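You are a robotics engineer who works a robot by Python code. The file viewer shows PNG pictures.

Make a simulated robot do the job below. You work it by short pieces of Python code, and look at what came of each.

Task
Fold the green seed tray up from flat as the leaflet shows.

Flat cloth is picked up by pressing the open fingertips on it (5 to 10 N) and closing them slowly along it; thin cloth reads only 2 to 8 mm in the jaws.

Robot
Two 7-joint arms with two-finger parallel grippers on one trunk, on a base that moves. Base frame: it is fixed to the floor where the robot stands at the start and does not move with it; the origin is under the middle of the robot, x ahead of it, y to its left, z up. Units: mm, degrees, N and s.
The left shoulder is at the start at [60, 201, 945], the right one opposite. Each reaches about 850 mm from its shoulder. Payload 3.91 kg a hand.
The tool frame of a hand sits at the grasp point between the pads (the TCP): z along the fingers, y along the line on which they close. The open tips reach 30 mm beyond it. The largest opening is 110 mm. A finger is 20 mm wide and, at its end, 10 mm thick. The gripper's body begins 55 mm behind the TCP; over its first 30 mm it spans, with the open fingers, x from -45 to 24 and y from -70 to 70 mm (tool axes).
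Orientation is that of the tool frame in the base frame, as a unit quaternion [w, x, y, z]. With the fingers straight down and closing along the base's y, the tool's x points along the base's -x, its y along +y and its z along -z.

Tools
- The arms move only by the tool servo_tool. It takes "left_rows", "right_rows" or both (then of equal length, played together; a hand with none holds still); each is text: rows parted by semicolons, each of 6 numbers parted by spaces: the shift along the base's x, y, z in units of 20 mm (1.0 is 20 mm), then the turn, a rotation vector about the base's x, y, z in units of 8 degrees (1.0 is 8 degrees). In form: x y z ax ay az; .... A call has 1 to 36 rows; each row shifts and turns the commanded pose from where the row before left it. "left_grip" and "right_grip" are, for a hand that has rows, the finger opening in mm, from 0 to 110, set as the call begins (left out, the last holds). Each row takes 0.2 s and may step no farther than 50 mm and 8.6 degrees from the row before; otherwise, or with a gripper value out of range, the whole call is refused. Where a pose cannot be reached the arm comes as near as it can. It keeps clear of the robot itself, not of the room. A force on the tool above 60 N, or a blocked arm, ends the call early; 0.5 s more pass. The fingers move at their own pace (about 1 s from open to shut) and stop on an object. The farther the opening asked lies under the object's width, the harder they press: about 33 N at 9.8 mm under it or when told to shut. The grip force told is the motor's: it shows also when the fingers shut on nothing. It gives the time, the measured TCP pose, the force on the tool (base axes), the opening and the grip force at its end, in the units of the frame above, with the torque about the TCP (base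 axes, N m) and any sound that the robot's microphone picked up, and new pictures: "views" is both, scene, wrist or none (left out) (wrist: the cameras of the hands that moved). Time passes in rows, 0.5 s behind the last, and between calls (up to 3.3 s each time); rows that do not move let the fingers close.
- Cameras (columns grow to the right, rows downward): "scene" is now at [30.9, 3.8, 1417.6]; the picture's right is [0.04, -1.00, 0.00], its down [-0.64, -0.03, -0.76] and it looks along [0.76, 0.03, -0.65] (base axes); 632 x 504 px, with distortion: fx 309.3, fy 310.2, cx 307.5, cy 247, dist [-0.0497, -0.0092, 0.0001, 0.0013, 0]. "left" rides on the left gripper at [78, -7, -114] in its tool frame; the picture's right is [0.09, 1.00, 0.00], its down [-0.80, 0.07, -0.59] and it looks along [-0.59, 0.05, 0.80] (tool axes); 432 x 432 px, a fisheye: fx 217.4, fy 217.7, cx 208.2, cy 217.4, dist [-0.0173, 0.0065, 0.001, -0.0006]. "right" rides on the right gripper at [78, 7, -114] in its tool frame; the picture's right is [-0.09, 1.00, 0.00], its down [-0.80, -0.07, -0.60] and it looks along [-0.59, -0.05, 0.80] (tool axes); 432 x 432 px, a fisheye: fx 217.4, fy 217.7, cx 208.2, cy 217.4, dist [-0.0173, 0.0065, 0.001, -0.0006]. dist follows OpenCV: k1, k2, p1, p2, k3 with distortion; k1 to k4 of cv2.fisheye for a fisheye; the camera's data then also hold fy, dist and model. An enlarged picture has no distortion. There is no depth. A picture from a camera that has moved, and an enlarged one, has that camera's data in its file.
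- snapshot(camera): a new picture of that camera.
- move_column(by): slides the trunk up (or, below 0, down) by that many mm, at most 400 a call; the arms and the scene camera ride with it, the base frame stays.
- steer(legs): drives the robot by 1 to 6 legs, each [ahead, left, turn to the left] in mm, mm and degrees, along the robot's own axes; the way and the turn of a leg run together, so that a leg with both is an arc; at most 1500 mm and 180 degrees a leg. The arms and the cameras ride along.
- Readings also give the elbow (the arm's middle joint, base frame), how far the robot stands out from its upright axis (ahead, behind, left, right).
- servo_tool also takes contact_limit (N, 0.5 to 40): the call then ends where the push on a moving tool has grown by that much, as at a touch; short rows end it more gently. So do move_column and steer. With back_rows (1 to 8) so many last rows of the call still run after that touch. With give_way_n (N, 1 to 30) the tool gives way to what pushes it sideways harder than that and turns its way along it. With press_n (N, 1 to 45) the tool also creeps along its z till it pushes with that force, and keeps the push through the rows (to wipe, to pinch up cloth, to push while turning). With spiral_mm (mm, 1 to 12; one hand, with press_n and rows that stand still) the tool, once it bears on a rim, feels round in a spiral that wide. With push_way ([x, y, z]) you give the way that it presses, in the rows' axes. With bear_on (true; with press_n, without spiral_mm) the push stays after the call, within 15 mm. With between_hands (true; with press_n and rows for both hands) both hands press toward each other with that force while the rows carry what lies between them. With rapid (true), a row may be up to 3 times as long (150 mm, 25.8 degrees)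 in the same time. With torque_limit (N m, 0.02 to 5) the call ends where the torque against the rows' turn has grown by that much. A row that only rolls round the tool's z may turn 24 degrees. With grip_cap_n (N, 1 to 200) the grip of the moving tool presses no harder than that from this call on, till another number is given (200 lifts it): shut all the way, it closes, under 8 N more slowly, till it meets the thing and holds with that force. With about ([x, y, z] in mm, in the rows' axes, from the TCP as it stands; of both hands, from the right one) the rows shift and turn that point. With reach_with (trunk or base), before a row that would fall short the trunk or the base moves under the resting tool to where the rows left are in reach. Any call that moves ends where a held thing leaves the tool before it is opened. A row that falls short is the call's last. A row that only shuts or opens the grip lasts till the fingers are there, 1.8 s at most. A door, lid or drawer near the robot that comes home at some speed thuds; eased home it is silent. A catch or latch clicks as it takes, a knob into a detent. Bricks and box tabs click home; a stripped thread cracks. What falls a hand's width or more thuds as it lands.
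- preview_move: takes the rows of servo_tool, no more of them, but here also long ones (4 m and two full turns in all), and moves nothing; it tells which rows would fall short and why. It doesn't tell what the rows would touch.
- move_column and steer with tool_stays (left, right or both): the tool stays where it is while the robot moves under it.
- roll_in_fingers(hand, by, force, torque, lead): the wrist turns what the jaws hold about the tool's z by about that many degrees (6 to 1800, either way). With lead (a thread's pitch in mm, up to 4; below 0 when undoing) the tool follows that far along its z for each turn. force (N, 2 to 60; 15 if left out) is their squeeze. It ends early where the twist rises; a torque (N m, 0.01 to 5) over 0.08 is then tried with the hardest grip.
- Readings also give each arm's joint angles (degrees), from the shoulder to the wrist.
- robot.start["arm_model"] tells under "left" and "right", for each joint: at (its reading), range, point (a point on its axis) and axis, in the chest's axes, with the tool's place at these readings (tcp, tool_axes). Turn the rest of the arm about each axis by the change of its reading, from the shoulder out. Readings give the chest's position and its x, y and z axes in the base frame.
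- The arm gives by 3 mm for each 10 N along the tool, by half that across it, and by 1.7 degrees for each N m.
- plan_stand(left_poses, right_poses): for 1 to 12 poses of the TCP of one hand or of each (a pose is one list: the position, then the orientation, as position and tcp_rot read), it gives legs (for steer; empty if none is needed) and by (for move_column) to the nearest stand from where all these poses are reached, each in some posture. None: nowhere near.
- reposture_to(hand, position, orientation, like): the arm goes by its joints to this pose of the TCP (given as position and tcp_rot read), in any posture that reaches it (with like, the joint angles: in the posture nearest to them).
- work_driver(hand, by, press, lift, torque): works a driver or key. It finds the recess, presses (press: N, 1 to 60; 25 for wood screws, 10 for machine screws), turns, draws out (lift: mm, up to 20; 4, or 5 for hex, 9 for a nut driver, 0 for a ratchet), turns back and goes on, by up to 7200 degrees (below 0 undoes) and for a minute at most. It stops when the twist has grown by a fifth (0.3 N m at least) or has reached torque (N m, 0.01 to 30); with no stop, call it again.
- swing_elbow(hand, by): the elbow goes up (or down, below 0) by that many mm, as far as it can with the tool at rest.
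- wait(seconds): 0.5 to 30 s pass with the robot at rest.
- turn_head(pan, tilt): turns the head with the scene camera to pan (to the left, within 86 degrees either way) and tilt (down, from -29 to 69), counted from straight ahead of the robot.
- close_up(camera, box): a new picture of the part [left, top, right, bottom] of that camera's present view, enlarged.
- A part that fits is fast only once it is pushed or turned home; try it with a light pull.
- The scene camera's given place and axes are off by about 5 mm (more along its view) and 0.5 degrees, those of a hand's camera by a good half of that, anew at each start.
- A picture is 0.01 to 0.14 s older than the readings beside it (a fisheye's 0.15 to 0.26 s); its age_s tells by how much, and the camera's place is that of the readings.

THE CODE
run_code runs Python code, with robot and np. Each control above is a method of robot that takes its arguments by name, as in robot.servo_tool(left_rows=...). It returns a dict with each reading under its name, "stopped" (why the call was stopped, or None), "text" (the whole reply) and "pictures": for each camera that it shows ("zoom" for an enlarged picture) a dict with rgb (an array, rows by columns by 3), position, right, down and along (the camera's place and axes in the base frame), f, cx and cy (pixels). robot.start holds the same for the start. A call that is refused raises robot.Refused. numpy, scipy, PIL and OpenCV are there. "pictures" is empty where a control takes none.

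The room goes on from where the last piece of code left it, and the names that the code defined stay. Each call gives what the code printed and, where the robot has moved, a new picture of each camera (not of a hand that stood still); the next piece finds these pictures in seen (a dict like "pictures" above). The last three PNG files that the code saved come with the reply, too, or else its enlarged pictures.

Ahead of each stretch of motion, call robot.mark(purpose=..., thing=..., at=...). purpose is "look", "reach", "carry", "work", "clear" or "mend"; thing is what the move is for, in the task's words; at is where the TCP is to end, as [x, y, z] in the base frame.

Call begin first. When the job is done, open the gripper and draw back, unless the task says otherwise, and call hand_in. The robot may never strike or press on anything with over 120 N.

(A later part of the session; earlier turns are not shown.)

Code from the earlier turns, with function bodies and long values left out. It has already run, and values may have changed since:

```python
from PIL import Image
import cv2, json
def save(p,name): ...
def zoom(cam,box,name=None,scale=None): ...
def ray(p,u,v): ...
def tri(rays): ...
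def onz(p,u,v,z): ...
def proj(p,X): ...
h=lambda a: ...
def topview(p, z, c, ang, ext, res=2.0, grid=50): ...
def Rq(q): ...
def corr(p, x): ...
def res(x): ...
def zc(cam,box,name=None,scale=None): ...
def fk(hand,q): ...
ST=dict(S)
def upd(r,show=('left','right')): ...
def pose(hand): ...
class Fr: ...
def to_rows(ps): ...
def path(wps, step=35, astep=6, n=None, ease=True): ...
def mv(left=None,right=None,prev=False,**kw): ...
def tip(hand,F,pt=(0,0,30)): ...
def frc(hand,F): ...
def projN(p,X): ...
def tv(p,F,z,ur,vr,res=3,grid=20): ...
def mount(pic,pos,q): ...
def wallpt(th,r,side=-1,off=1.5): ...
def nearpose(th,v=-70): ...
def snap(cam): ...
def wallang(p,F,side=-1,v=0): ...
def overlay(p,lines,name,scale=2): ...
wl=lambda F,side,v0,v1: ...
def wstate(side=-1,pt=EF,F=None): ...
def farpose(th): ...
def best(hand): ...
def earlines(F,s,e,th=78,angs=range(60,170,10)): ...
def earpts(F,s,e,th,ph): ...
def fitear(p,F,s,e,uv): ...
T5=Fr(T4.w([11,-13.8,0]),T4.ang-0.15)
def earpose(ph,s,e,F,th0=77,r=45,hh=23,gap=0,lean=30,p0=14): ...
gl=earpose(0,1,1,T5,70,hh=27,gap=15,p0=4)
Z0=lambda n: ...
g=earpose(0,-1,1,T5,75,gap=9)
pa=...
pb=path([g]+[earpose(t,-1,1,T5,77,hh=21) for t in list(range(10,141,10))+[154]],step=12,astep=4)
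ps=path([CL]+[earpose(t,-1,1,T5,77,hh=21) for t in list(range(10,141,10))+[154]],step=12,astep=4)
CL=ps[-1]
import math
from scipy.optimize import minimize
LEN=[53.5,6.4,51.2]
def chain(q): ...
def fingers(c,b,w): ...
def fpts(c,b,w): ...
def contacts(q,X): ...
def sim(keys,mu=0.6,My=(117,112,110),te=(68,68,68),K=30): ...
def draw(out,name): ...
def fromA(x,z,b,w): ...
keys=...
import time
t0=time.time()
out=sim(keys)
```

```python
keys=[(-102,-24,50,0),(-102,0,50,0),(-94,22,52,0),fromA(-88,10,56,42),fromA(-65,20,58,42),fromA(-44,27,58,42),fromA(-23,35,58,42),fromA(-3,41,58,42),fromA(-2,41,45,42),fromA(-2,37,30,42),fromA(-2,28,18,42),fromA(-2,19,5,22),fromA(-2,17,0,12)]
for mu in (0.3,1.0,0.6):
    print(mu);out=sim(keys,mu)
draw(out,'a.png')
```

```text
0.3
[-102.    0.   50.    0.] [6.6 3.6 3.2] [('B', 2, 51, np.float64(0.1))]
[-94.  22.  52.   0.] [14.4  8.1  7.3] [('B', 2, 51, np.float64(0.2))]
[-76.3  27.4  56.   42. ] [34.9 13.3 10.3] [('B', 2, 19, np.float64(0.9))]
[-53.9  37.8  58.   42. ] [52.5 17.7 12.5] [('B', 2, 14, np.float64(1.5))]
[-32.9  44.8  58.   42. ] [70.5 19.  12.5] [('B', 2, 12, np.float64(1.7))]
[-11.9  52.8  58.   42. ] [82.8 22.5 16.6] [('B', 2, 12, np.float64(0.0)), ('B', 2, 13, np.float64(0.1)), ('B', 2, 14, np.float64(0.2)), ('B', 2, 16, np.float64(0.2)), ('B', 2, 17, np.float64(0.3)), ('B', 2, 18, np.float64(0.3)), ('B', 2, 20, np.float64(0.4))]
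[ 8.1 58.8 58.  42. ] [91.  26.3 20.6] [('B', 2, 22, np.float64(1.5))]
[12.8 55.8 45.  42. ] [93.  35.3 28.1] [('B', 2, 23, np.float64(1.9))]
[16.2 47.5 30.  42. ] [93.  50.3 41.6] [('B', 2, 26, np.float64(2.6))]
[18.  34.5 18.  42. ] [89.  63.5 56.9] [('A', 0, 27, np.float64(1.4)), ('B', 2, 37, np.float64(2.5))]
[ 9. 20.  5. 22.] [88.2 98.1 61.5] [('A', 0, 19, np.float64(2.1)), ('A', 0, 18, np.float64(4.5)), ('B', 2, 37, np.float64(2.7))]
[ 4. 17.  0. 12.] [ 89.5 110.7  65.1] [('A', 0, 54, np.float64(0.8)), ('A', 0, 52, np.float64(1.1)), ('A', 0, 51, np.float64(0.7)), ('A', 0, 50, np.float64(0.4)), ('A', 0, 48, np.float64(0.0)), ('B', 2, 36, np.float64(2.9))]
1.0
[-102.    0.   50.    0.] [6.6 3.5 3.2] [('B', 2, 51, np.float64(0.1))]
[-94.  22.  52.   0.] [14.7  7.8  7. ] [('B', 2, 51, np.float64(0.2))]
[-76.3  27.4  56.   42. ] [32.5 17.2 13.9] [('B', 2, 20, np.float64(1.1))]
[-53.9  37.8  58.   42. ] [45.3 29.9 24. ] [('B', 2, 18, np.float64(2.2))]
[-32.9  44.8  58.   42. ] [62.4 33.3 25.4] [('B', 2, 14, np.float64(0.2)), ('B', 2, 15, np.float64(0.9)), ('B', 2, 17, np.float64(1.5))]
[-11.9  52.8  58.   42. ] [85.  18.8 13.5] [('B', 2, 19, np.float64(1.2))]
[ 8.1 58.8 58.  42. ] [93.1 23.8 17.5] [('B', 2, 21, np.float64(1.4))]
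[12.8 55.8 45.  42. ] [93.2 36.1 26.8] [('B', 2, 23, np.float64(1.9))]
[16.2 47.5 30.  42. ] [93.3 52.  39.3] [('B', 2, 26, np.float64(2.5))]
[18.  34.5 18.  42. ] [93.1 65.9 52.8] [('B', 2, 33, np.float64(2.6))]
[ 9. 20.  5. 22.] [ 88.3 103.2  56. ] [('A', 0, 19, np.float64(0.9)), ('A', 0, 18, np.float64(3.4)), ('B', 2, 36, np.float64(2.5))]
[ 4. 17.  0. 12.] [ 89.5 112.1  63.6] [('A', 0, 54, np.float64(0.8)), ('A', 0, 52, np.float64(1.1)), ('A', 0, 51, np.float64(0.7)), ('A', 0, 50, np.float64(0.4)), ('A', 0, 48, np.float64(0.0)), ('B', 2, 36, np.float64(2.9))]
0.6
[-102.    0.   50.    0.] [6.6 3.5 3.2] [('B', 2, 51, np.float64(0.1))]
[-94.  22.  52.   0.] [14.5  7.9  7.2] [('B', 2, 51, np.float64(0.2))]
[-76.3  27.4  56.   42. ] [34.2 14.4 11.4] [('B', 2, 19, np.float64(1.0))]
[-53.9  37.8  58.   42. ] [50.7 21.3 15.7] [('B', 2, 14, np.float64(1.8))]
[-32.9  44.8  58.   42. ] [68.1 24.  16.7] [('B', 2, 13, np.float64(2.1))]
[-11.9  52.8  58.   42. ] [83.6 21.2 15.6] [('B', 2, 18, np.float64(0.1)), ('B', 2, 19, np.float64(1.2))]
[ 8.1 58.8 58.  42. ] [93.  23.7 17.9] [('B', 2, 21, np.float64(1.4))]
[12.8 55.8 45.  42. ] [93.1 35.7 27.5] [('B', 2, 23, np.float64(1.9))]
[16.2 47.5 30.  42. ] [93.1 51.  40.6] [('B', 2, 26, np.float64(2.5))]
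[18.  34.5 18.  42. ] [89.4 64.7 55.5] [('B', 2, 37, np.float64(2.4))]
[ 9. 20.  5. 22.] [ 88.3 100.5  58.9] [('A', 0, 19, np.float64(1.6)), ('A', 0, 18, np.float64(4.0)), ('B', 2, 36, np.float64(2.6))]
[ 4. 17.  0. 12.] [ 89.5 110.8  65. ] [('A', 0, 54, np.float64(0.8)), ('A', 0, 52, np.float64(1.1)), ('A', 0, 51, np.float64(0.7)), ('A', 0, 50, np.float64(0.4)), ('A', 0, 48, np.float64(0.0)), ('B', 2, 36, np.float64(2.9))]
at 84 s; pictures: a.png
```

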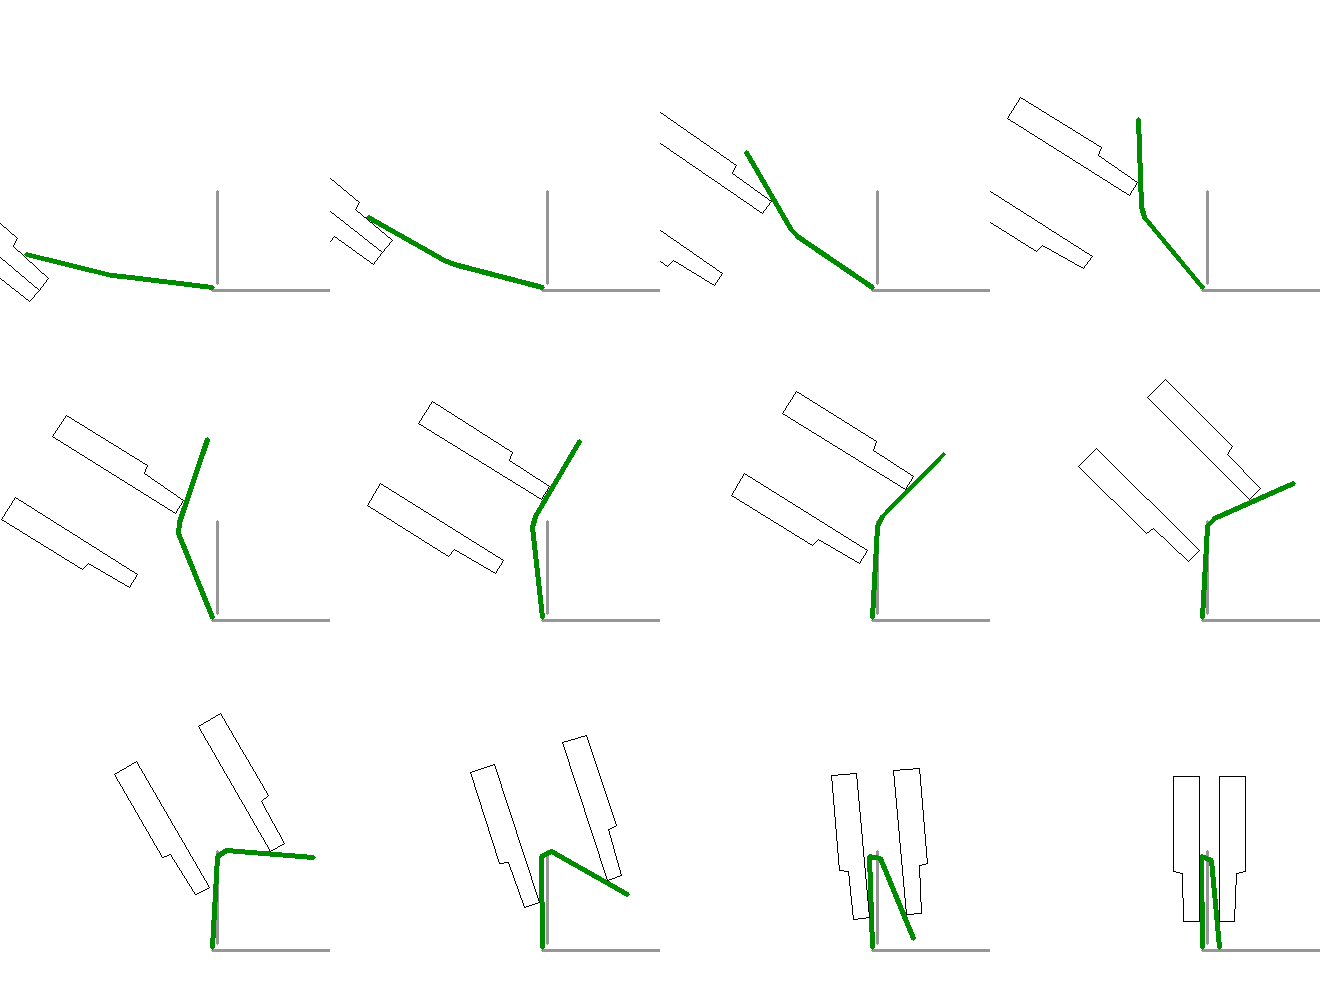

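```python
def fromB(x,z,b,w): return (x-(w/2+9)*math.cos(math.radians(b)),z-(w/2+9)*math.sin(math.radians(b)),b,w)
K1=[fromB(x,z,50,36) for x,z in [(-95,-18),(-95,7),(-88,29),(-72,49),(-50,64),(-28,73),(-5,78)]]+[fromA(-3,42,48,36)]
K2=[fromA(-2,41,36,36),fromA(-2,36,24,36),fromA(-2,25,14,36)]
out=sim(K1+K2+[fromA(-2,19,3,21),fromA(-2,17,0,12)],0.6);draw(out,'c.png')
VH=108.2
def kp(k,e,F,u=0): return F.pose((u,e*(VH-k[0]),k[1]+0.5),0,-e*k[2])
UL=[-53,-53,-53,-48,-30,-12,0,0]
pa=path([CL]+[earpose(t,-1,1,T5,80,hh=20,r=46) for t in (130,110,90)]+[T5.pose((-35,150,36),0,-36),T5.pose((-48,195,44),0,-43)],step=20)
pb=path([pa[-1],T5.pose((-53,240,22),0,-49),T5.pose((-53,251,-10),0,-50),T5.pose((-53,246,-29),0,-50),kp(K1[0],1,T5,-53)],step=16)
pc=path([kp(k,1,T5,u) for k,u in zip(K1,UL)]+[kp(k,1,T5) for k in K2],n=14)
mv(left=(pa+pb[1:]+pc[1:])[:37],prev=True);print(len(pa+pb[1:]+pc[1:]))
```

```text
[-112.4  -13.7   50.    36. ] [7.  3.7 3.4] [('B', 2, 51, np.float64(0.1))]
[-105.4    8.3   50.    36. ] [15.1  7.8  7. ] [('B', 2, 51, np.float64(0.2))]
[-89.4  28.3  50.   36. ] [26.5 12.2 10.2] [('B', 2, 27, np.float64(0.6))]
[-67.4  43.3  50.   36. ] [41.1 19.8 16.2] [('B', 2, 23, np.float64(1.1))]
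[-45.4  52.3  50.   36. ] [55.6 26.1 20.9] [('B', 2, 21, np.float64(1.6))]
[-22.4  57.3  50.   36. ] [73.5 26.2 20.3] [('B', 2, 21, np.float64(1.6))]
[ 9.  55.4 48.  36. ] [93.2 35.2 24.8] [('B', 2, 17, np.float64(2.4))]
[12.6 51.6 36.  36. ] [93.2 47.2 34.7] [('B', 2, 19, np.float64(2.9))]
[14.4 43.3 24.  36. ] [93.1 60.9 47.3] [('B', 2, 23, np.float64(3.3))]
[15.5 29.4 14.  36. ] [88.9 74.7 58.5] [('A', 0, 24, np.float64(1.4)), ('B', 2, 36, np.float64(2.6))]
[ 8.5 19.5  3.  21. ] [ 88.4 102.   59.2] [('A', 0, 20, np.float64(0.9)), ('A', 0, 19, np.float64(1.9)), ('A', 0, 18, np.float64(2.9)), ('B', 2, 37, np.float64(2.6))]
[ 4. 17.  0. 12.] [ 89.5 109.7  66.2] [('A', 0, 54, np.float64(0.8)), ('A', 0, 52, np.float64(1.1)), ('A', 0, 51, np.float64(0.8)), ('A', 0, 50, np.float64(0.4)), ('A', 0, 48, np.float64(0.0)), ('B', 2, 36, np.float64(3.0))]
every row is in reach
37
at 84 s; pictures: scene, c.png
```

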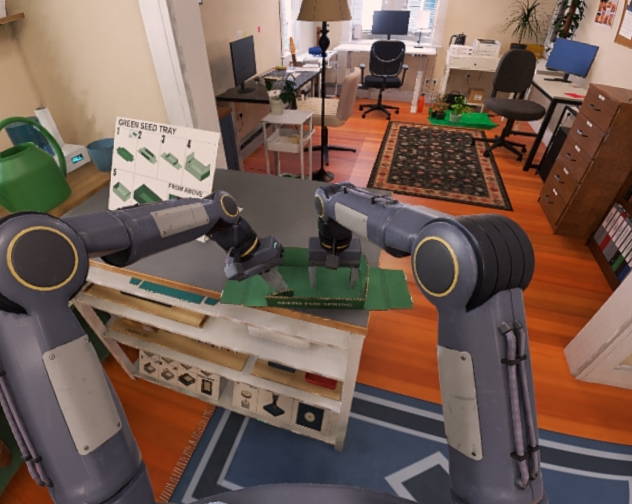

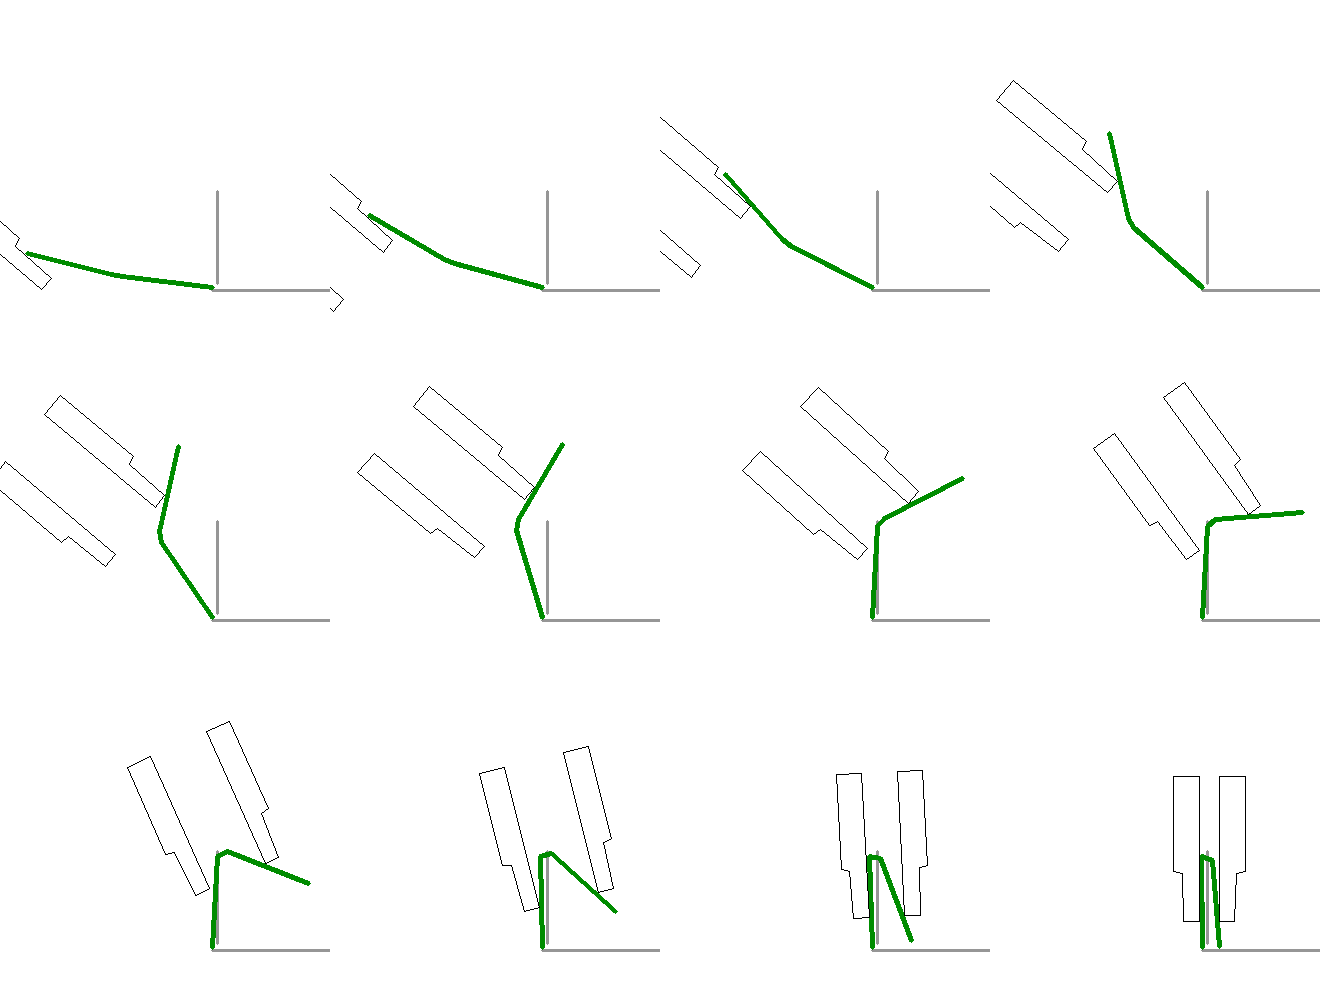

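```python
W=42
K1=[fromB(x,z,50,W) for x,z in [(-96,-19),(-96,7),(-88,29),(-72,49),(-50,64),(-28,73),(-5,79)]]+[fromA(-3,42,50,W)]
K2=[fromA(-2,41,38,W),fromA(-2,37,27,W),fromA(-2,28,18,W)]
pb=path([pa[-1],T5.pose((-53,242,24),0,-49),T5.pose((-53,254,-10),0,-50),T5.pose((-53,249,-32),0,-50),kp(K1[0],1,T5,-53)],step=16)
robot.mark(purpose='reach',thing='left end flap of the tray',at=list(pb[-1][0]))
mv(left=pa);CL=(best('left')[0],pa[-1][1])
zc('scene',[225,235,385,325],'b.png',2)
pb=path([CL,T5.pose((-53,242,24),0,-49),T5.pose((-53,254,-10),0,-50),T5.pose((-53,249,-32),0,-50),kp(K1[0],1,T5,-53)],step=16)
mv(left=pb,left_grip=W);CL=(best('left')[0],pb[-1][1])
print(tip('left',T5),T5.l(pb[-1][0]+CL[1].apply([0,0,30])),frc('left',T5),ST['left_elbow'])
zc('left',[90,70,330,310],'a.png',2);
```

```text
t 85.9 stopped: None ["left joints allow a turn about the tool's z of: [210.0, -210.0]"]
  left [497.2, 219.5, 926.8] F [0.0, -0.2, 0.7] T [0.0, 0.0, 0.03] w 0.0 25.4
  right [542.5, -34.6, 893.1] F [-1.9, -1.4, 19.7] T [-0.24, 0.09, 0.01] w 80.2 0.0
t 88.6 stopped: None ["left joints allow a turn about the tool's z of: [200.0, -220.0]"]
  left [492.0, 249.2, 837.9] F [1.5, 0.3, -0.6] T [-0.03, 0.02, 0.02] w 42.1 0.0
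  right [542.5, -34.6, 893.1] F [-2.1, -3.1, 21.6] T [-0.23, 0.09, 0.0] w 80.2 0.1
[-54.2 222.9 -40.6] [-53.  223.5 -41.5] [ 1.5  0.3 -0.6] [259.8, 386.7, 1147.4]
at 89 s; pictures: scene, left, b.png, a.png
```

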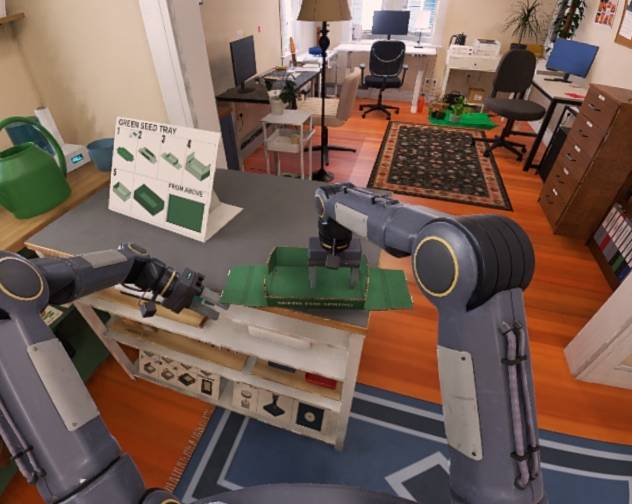

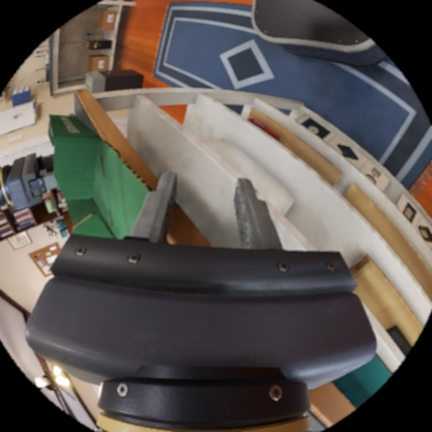

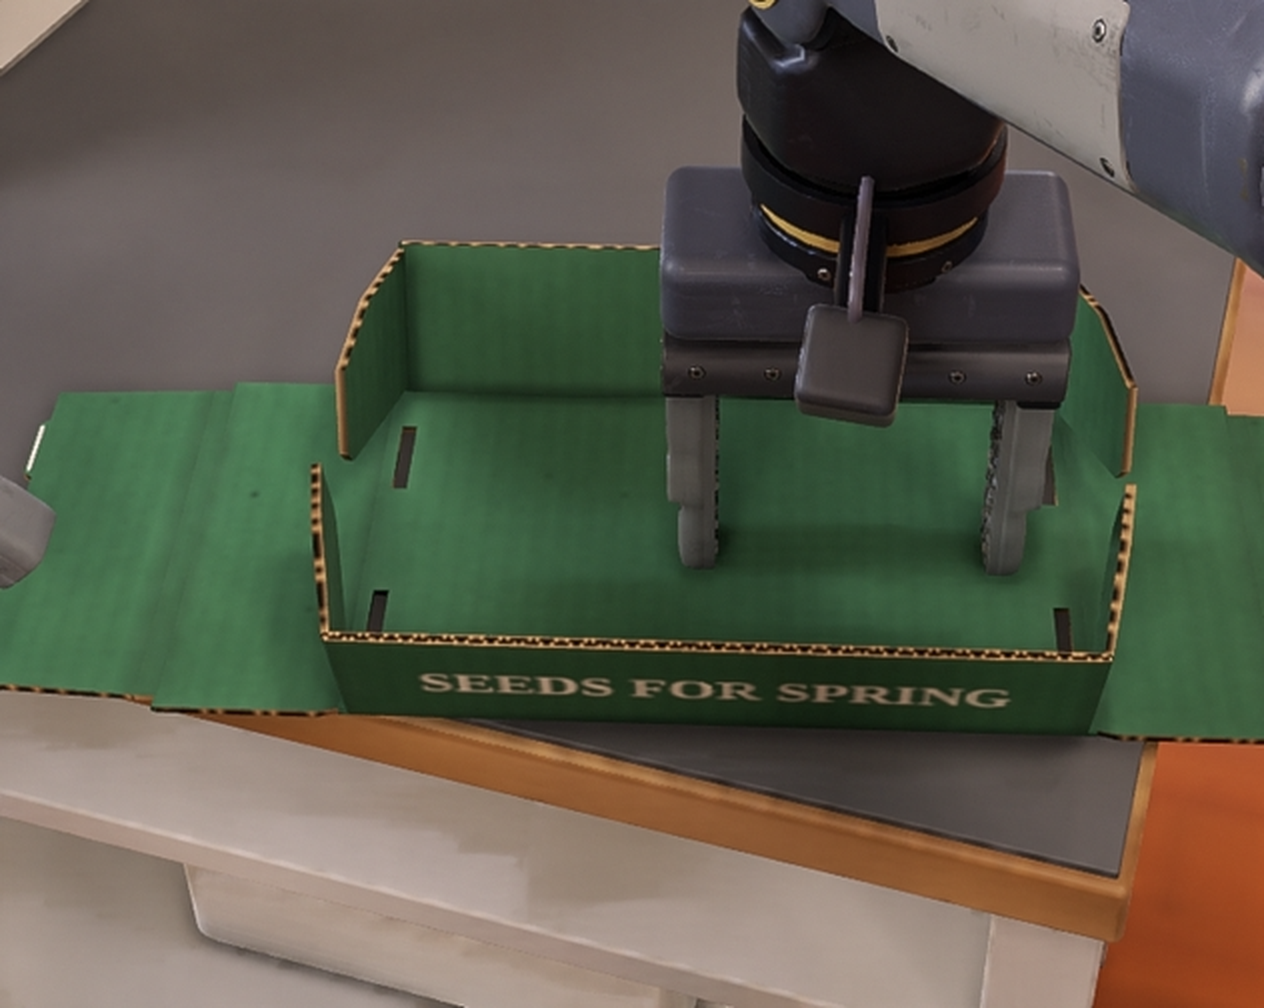

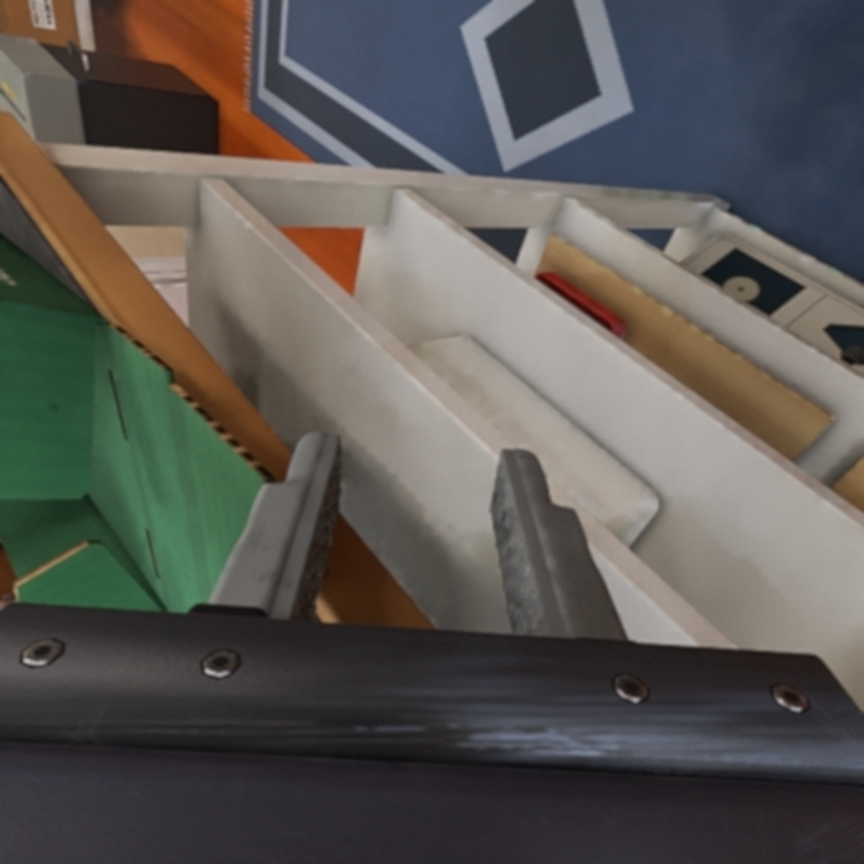

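```python
zc('scene',[175,260,265,335],'a.png',2);
zc('left',[120,150,200,230],'b.png',2);
```

```text
at 89 s; pictures: a.png, b.png
```

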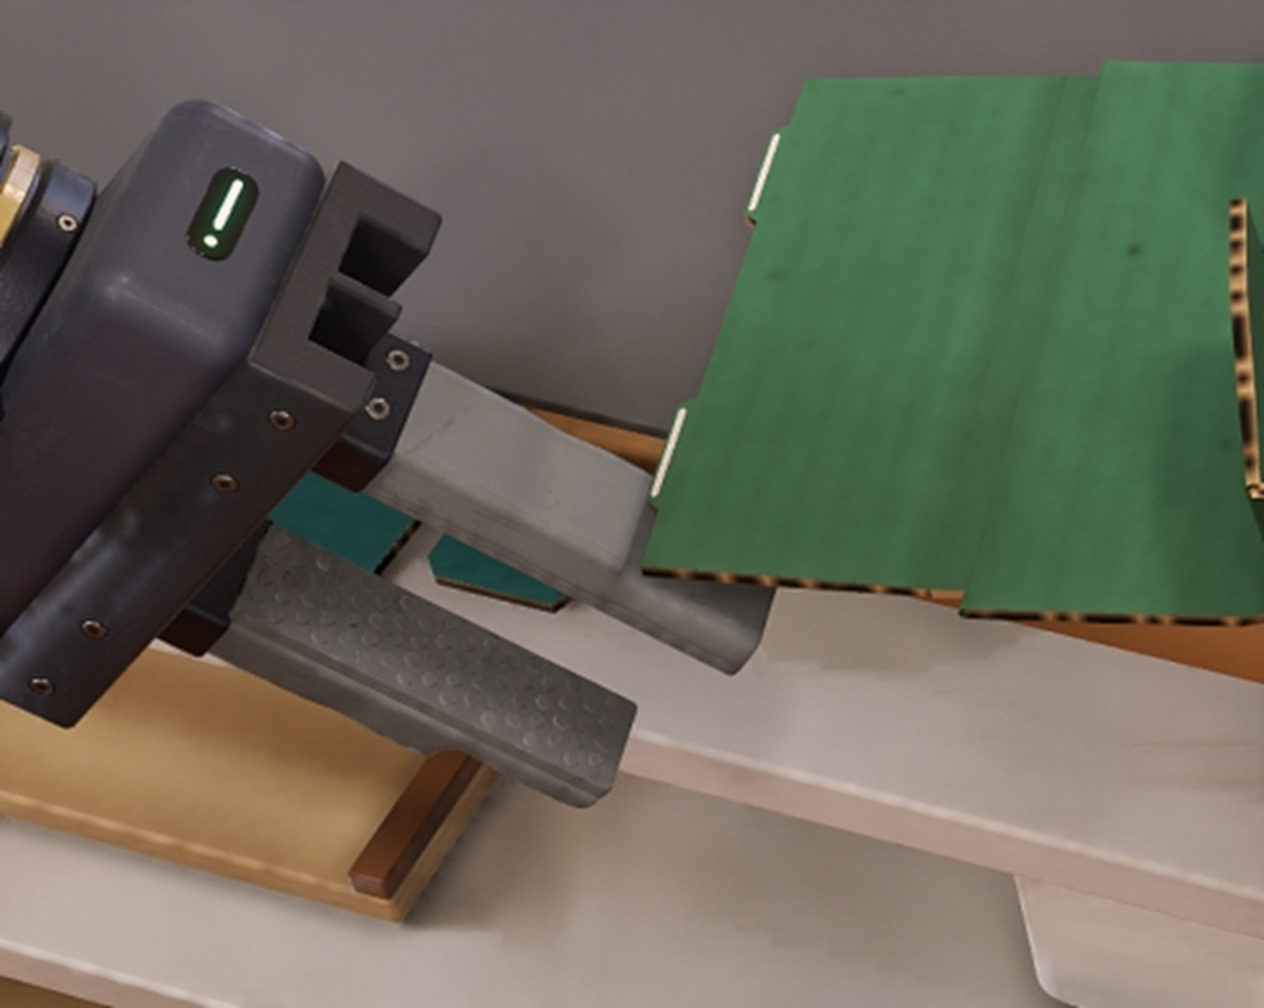

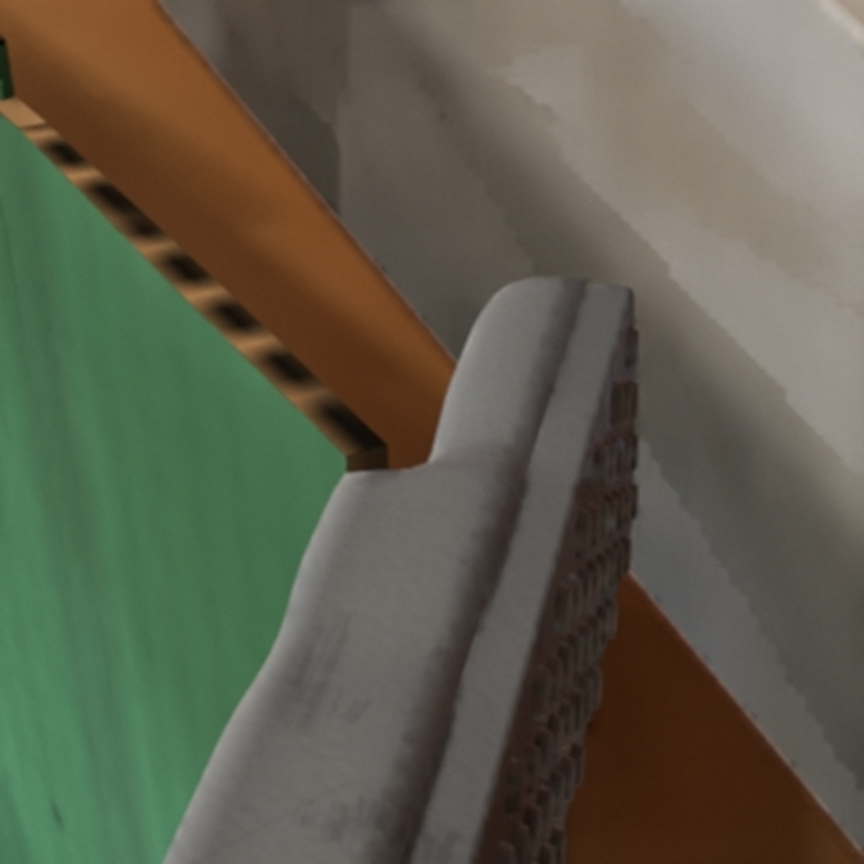

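```python
K1=[fromB(x,z,50,W) for x,z in [(-99,-17),(-99,7),(-94,29),(-81,47),(-62,61),(-43,69),(-24,75),(-5,79)]]+[fromA(-12,42,50,W)]
UL=[-53,-52,-51,-47,-36,-22,-9,-2,0]
ps=path([CL]+[kp(k,1,T5,u) for k,u in zip(K1[1:],UL[1:])],step=12)
robot.mark(purpose='work',thing='left end wall of the tray',at=list(ps[-1][0]))
mv(left=ps);CL=ps[-1]
print(tip('left',T5),T5.l(CL[0]+CL[1].apply([0,0,30])),frc('left',T5))
zc('scene',[220,225,340,320],'a.png',2);
zc('left',[100,60,320,280],'b.png',2);
zc('right',[280,70,432,260],'c.png',2);
```

```text
t 93.0 stopped: None ["left joints allow a turn about the tool's z of: [210.0, -200.0]"]
  left [544.1, 134.3, 936.9] F [-1.6, 4.0, -1.6] T [0.02, -0.01, -0.07] w 41.9 0.0
  right [542.7, -34.4, 893.1] F [-2.5, -2.3, 19.1] T [-0.12, 0.07, 0.04] w 80.1 0.0
[ -0.5 108.8  58.3] [  0.  106.7  58.6] [-1.7  4.  -1.6]
at 93 s; pictures: scene, left, a.png, b.png, c.png
```

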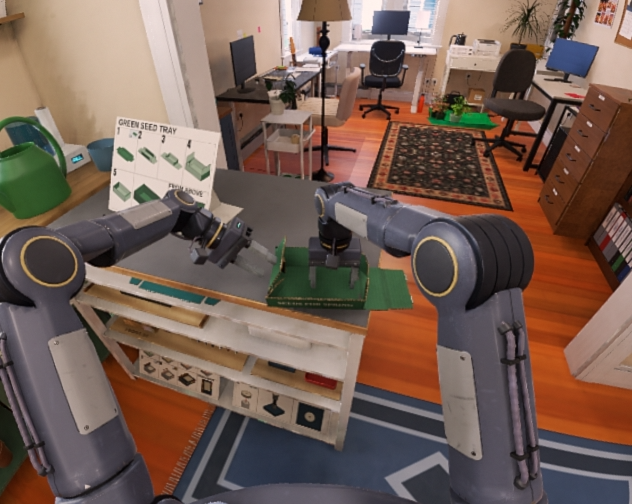

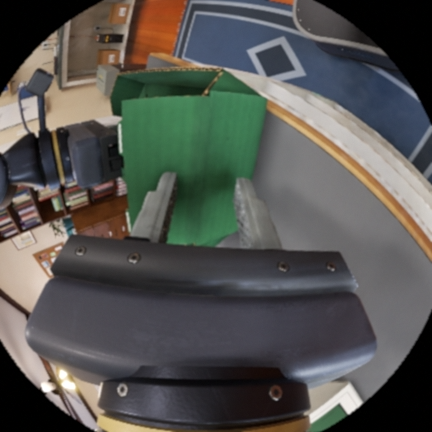

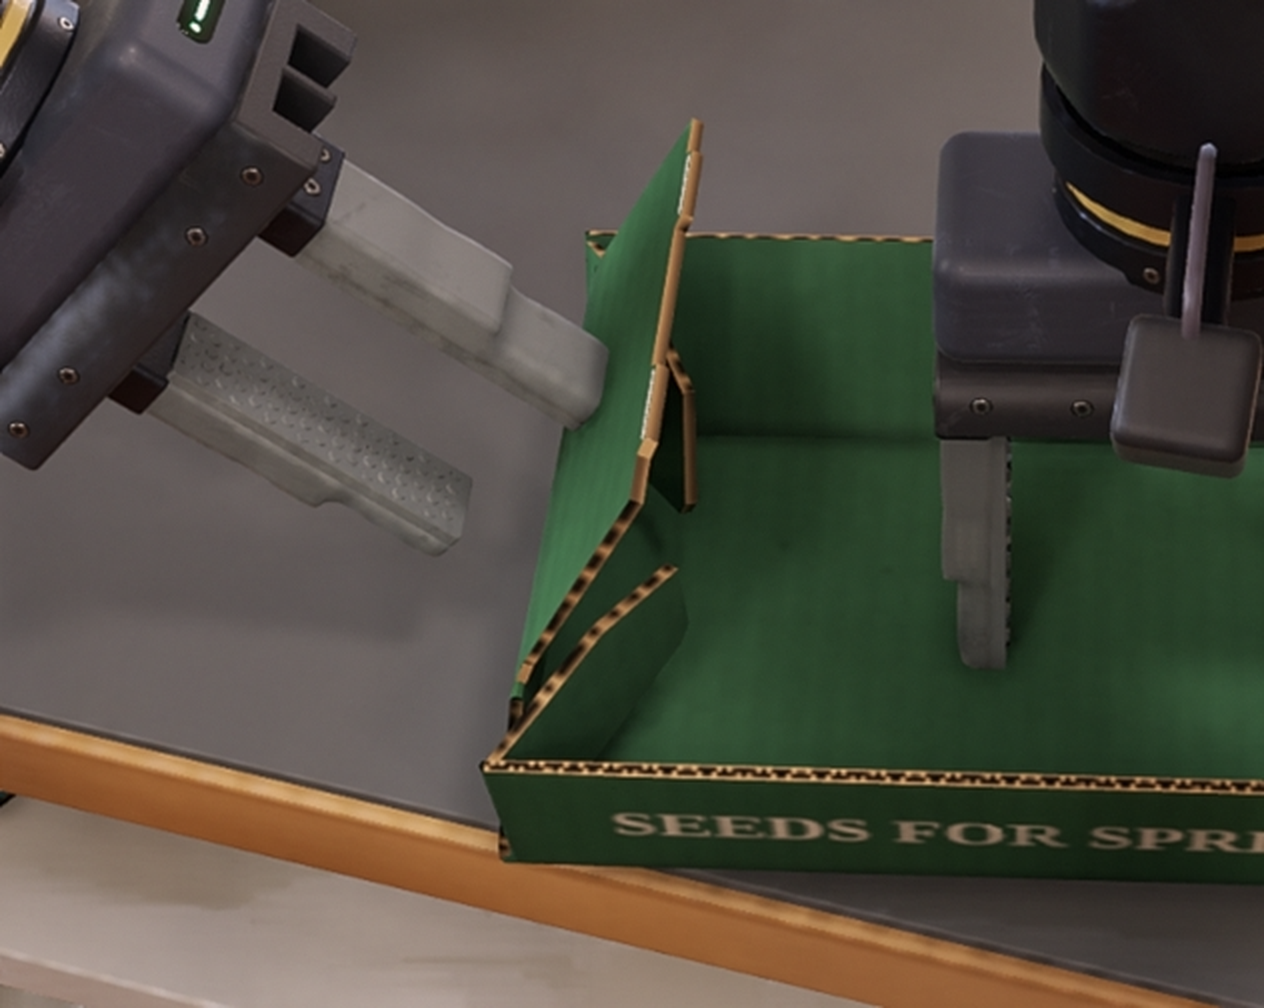

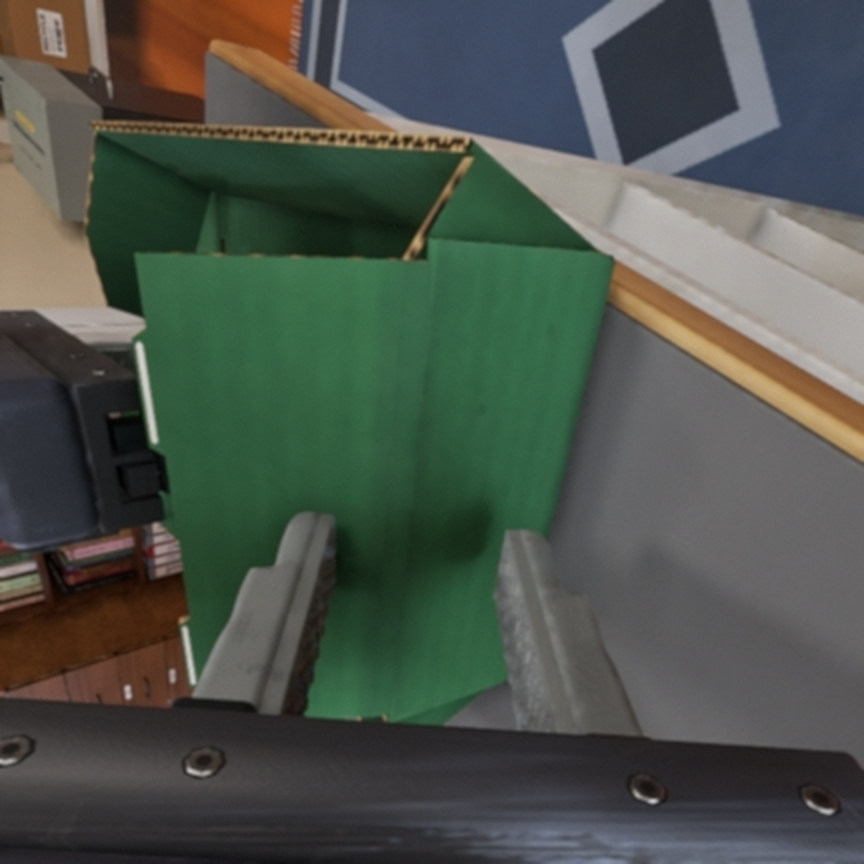

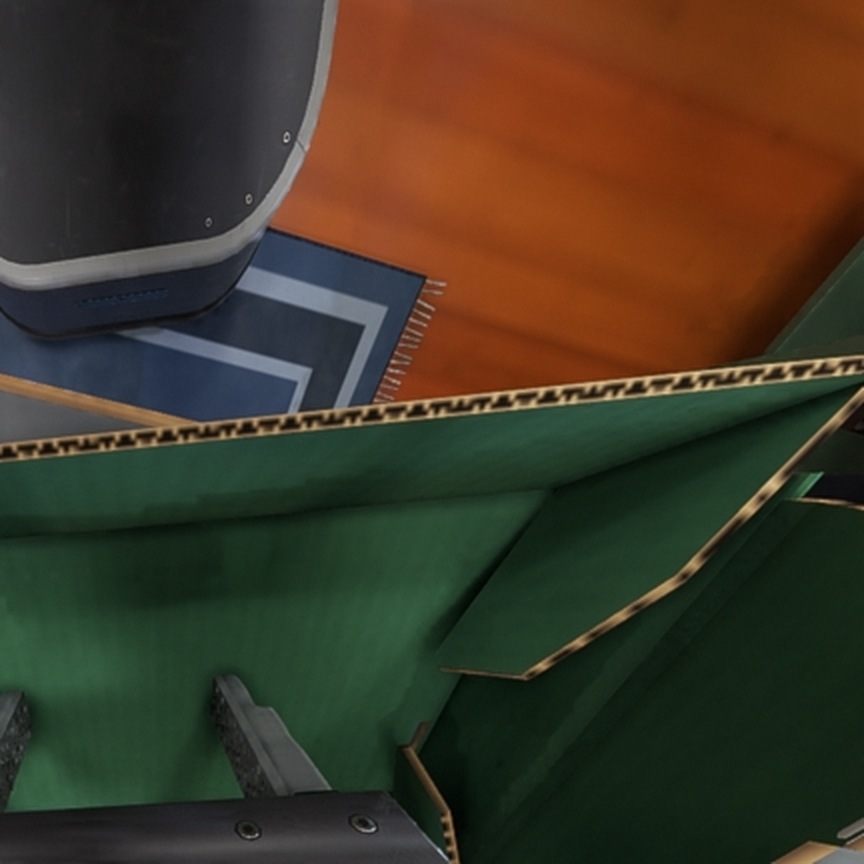

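```python
pS=zc('scene',[220,225,340,320]);pL=zc('left',[100,60,320,280]);pR=zc('right',[280,70,432,260])
def onu(p,uv,F,u):
    o,d=ray(p,*h(uv));o=F.l(o);d=F.R.inv().apply(d);return o+d*(u-o[0])/d[0]
for nm,p,uv,u in [('knee S',pS,(515,699),-68.5),('knee L',pL,(430,240),-68.5),('foot L',pL,(612,258),-68),('tipN S',pS,(638,500),-61),('tipF S',pS,(696,121),61),('tipN L',pL,(135,254),-61),('knee R',pR,(822,474),-68.5)]:
    print(nm,onu(p,uv,T5,u))
print('tri knee',T5.l(tri([ray(pS,*h((515,699))),ray(pL,*h((430,240)))])[0]),'tip',T5.l(tri([ray(pS,*h((638,500))),ray(pL,*h((135,254)))])[0]))
print('wall corner',T5.l(tri([ray(pS,*h((484,767))),ray(pL,*h((470,143)))])[0]))
print(fitear(pS,T5,-1,1,[(484,767),(675,568),None]),fitear(pS,T5,1,1,[(587,234),(689,390),(690,505)]))
```

```text
knee S [-68.5 101.8  54.1]
knee L [-68.5 110.6  62.7]
foot L [-68.  118.1  14.1]
tipN S [-61.   74.  104.8]
tipF S [ 61.   75.  104.1]
tipN L [-61.   77.5 106.2]
knee R [-68.5 139.3  35.2]
tri knee [-68.3 101.6  54.4] tip [-60.8  74.  104.8]
wall corner [-84.  106.1  50.9]
(array([ 70.1, 121.8]), array([-0.3, -0.2, -0.5,  0.7])) (array([ 71.5, 118.9]), array([ 1.1, -3.2, -0.3,  1.5,  0.4, -0.6]))
at 93 s; pictures: 167_zoom.png, 168_zoom.png, 169_zoom.png
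```

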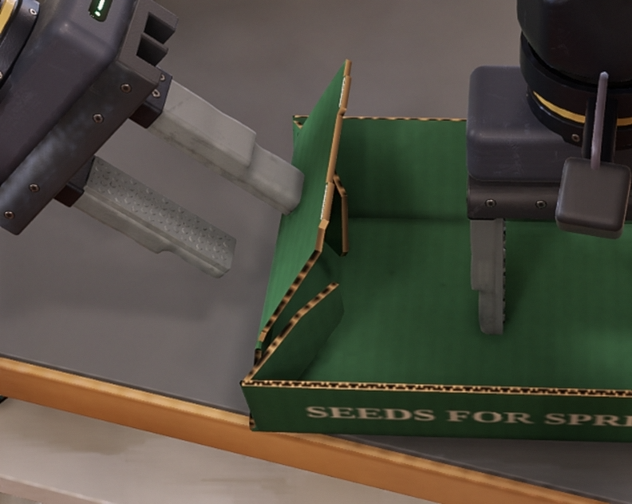

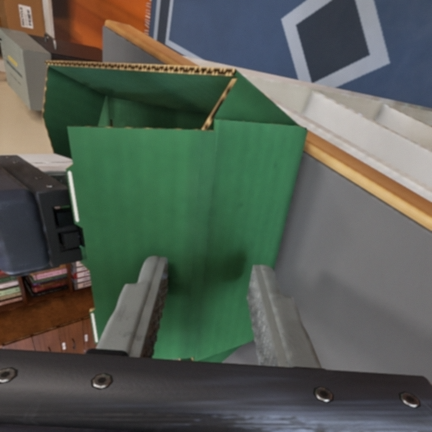

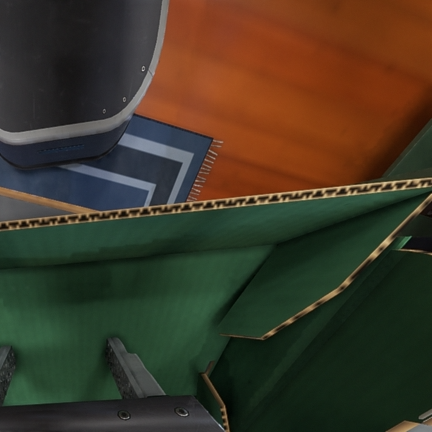

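```python
def onflap(S_,r,t1=89):
    q=np.radians([t1,S_*0.54,S_*0.46]);P=chain(q);d=(P[3]-P[2])/LEN[2];return P[2]+r*d+1.5*np.array([-d[1],d[0]])
def fromBi(P,b,w): return (P[0]-w/2*math.cos(math.radians(b)),P[1]-w/2*math.sin(math.radians(b)),b,w)
W=55
K2=[fromB(*onflap(20,47),49,W),fromBi(onflap(45,40),45,W),fromBi(onflap(60,39.5),40,W),fromBi(onflap(75,39),34,W)]
for k in K2: print(np.array(k),'A',np.array(k[:2])-k[3]/2*np.array([math.cos(math.radians(k[2])),math.sin(math.radians(k[2]))]))
ps=path([CL]+[kp(k,1,T5) for k in K2],step=8,astep=3)
robot.mark(purpose='work',thing='left inner wall of the tray',at=list(kp((3.2,17,0,0),1,T5)[0]))
mv(left=ps,left_grip=W);CL=ps[-1]
print(tip('left',T5),T5.l(CL[0]+CL[1].apply([0,0,30])),frc('left',T5))
pS=zc('scene',[220,225,340,320],'a.png',2);
pL=zc('left',[100,60,320,280],'b.png',2);
```

```text
[-9.9 78.7 49.  55. ] A [-27.9  57.9]
[ 8.9 71.2 45.  55. ] A [-10.6  51.8]
[14.4 64.4 40.  55. ] A [-6.6 46.7]
[17.4 56.7 34.  55. ] A [-5.4 41.4]
t 96.0 stopped: None ["left joints allow a turn about the tool's z of: [210.0, -190.0]"]
  left [545.5, 111.4, 942.2] F [-0.4, 0.0, 4.4] T [-0.18, 0.01, -0.08] w 54.9 1.5
  right [542.7, -34.3, 893.1] F [-1.9, -1.3, 19.8] T [-0.15, 0.07, 0.0] w 80.1 0.1
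[ 1.1 91.8 58.4] [-0.  90.8 57.2] [-0.4 -0.   4.4]
at 96 s; pictures: scene, left, a.png, b.png
```

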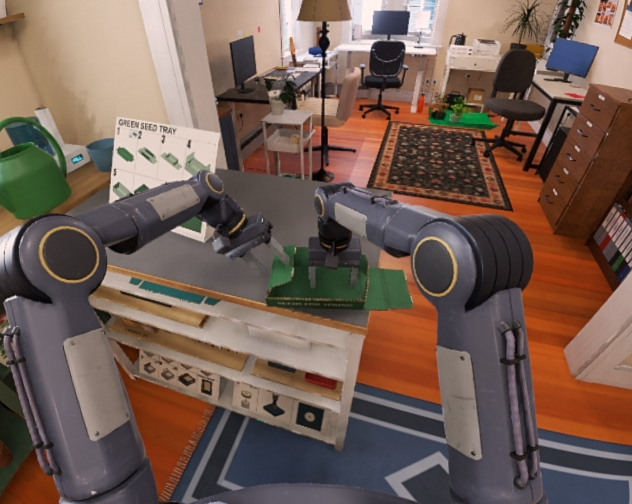

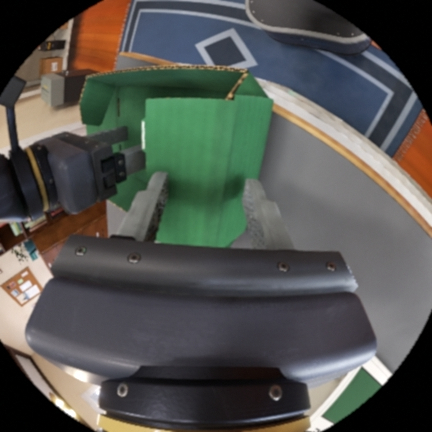

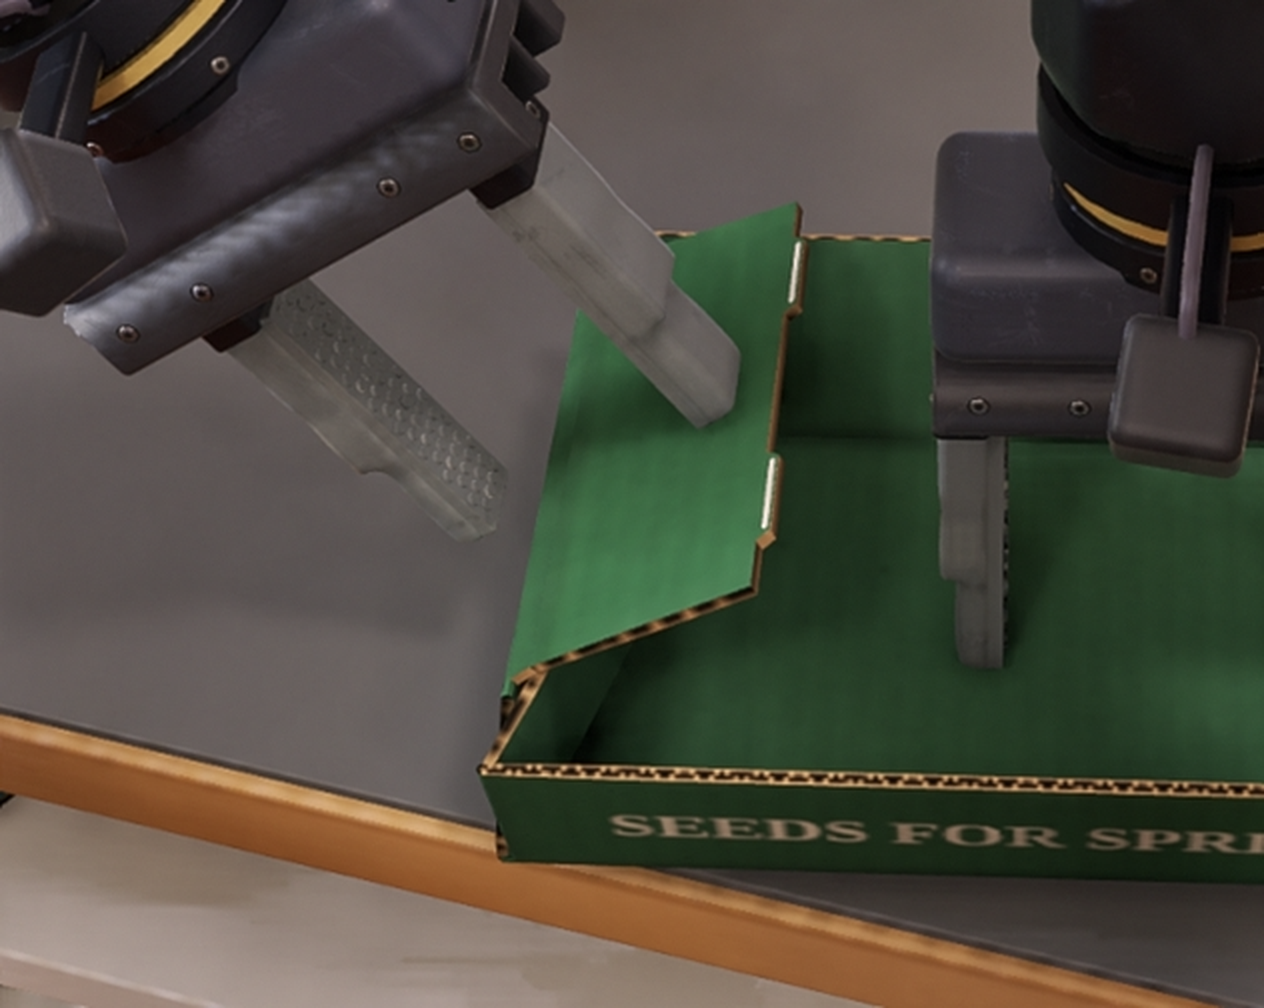

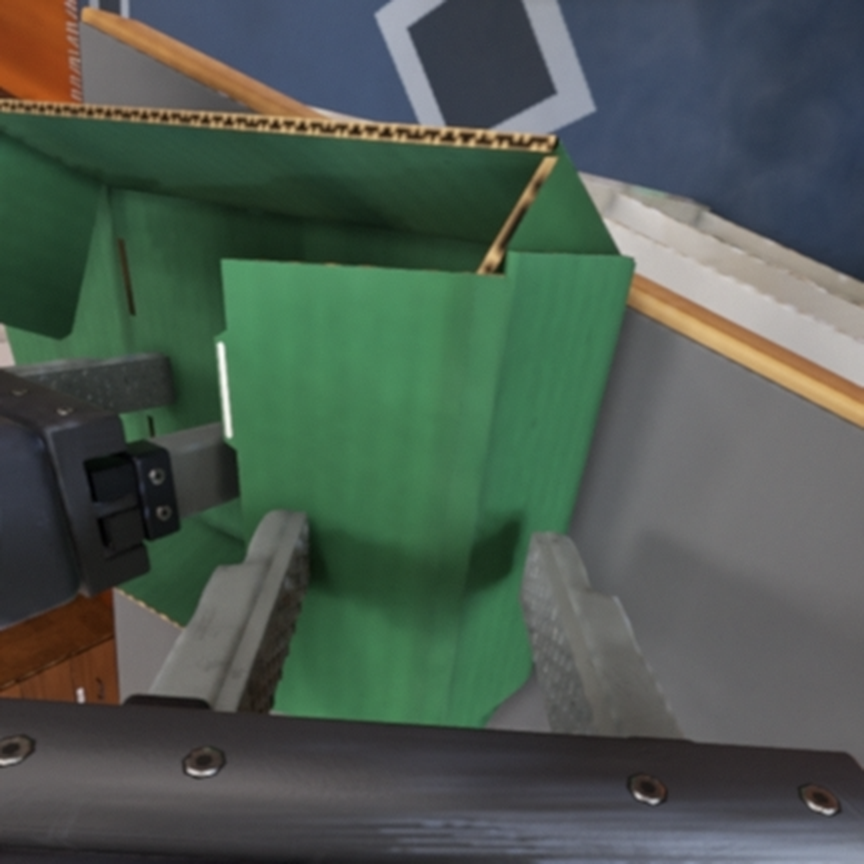

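```python
def key(D,t1,r,b,w): return fromBi(onflap(D+90-t1,r,t1),b,w)
def showk(K):
    for k in K: print(np.array(k),'A',np.array(k[:2])-k[3]/2*np.array([math.cos(math.radians(k[2])),math.sin(math.radians(k[2]))]))
K3=[key(72,84,35,34,55),key(90,85,35,30,55)];showk(K3)
ps=path([CL]+[kp(k,1,T5) for k in K3],n=5)
mv(left=ps);CL=ps[-1]
print(tip('left',T5),T5.l(CL[0]+CL[1].apply([0,0,30])),frc('left',T5))
pS=zc('scene',[235,240,325,315],'a.png',2);
pR=zc('right',[300,70,432,240],'c.png',2);
```

```text
[ 8.2 56.7 34.  55. ] A [-14.6  41.4]
[11.1 47.  30.  55. ] A [-12.7  33.2]
t 97.4 stopped: None ["left joints allow a turn about the tool's z of: [210.0, -190.0]"]
  left [545.7, 116.1, 938.0] F [-1.8, 2.0, 10.4] T [-0.39, 0.02, -0.02] w 55.0 1.9
  right [542.7, -34.3, 893.1] F [-2.2, -2.1, 20.5] T [-0.17, 0.09, -0.04] w 80.1 0.1
[ 1.4 98.3 53.1] [ 0.  97.1 47.5] [-1.8  2.  10.4]
at 98 s; pictures: scene, left, a.png, c.png
```

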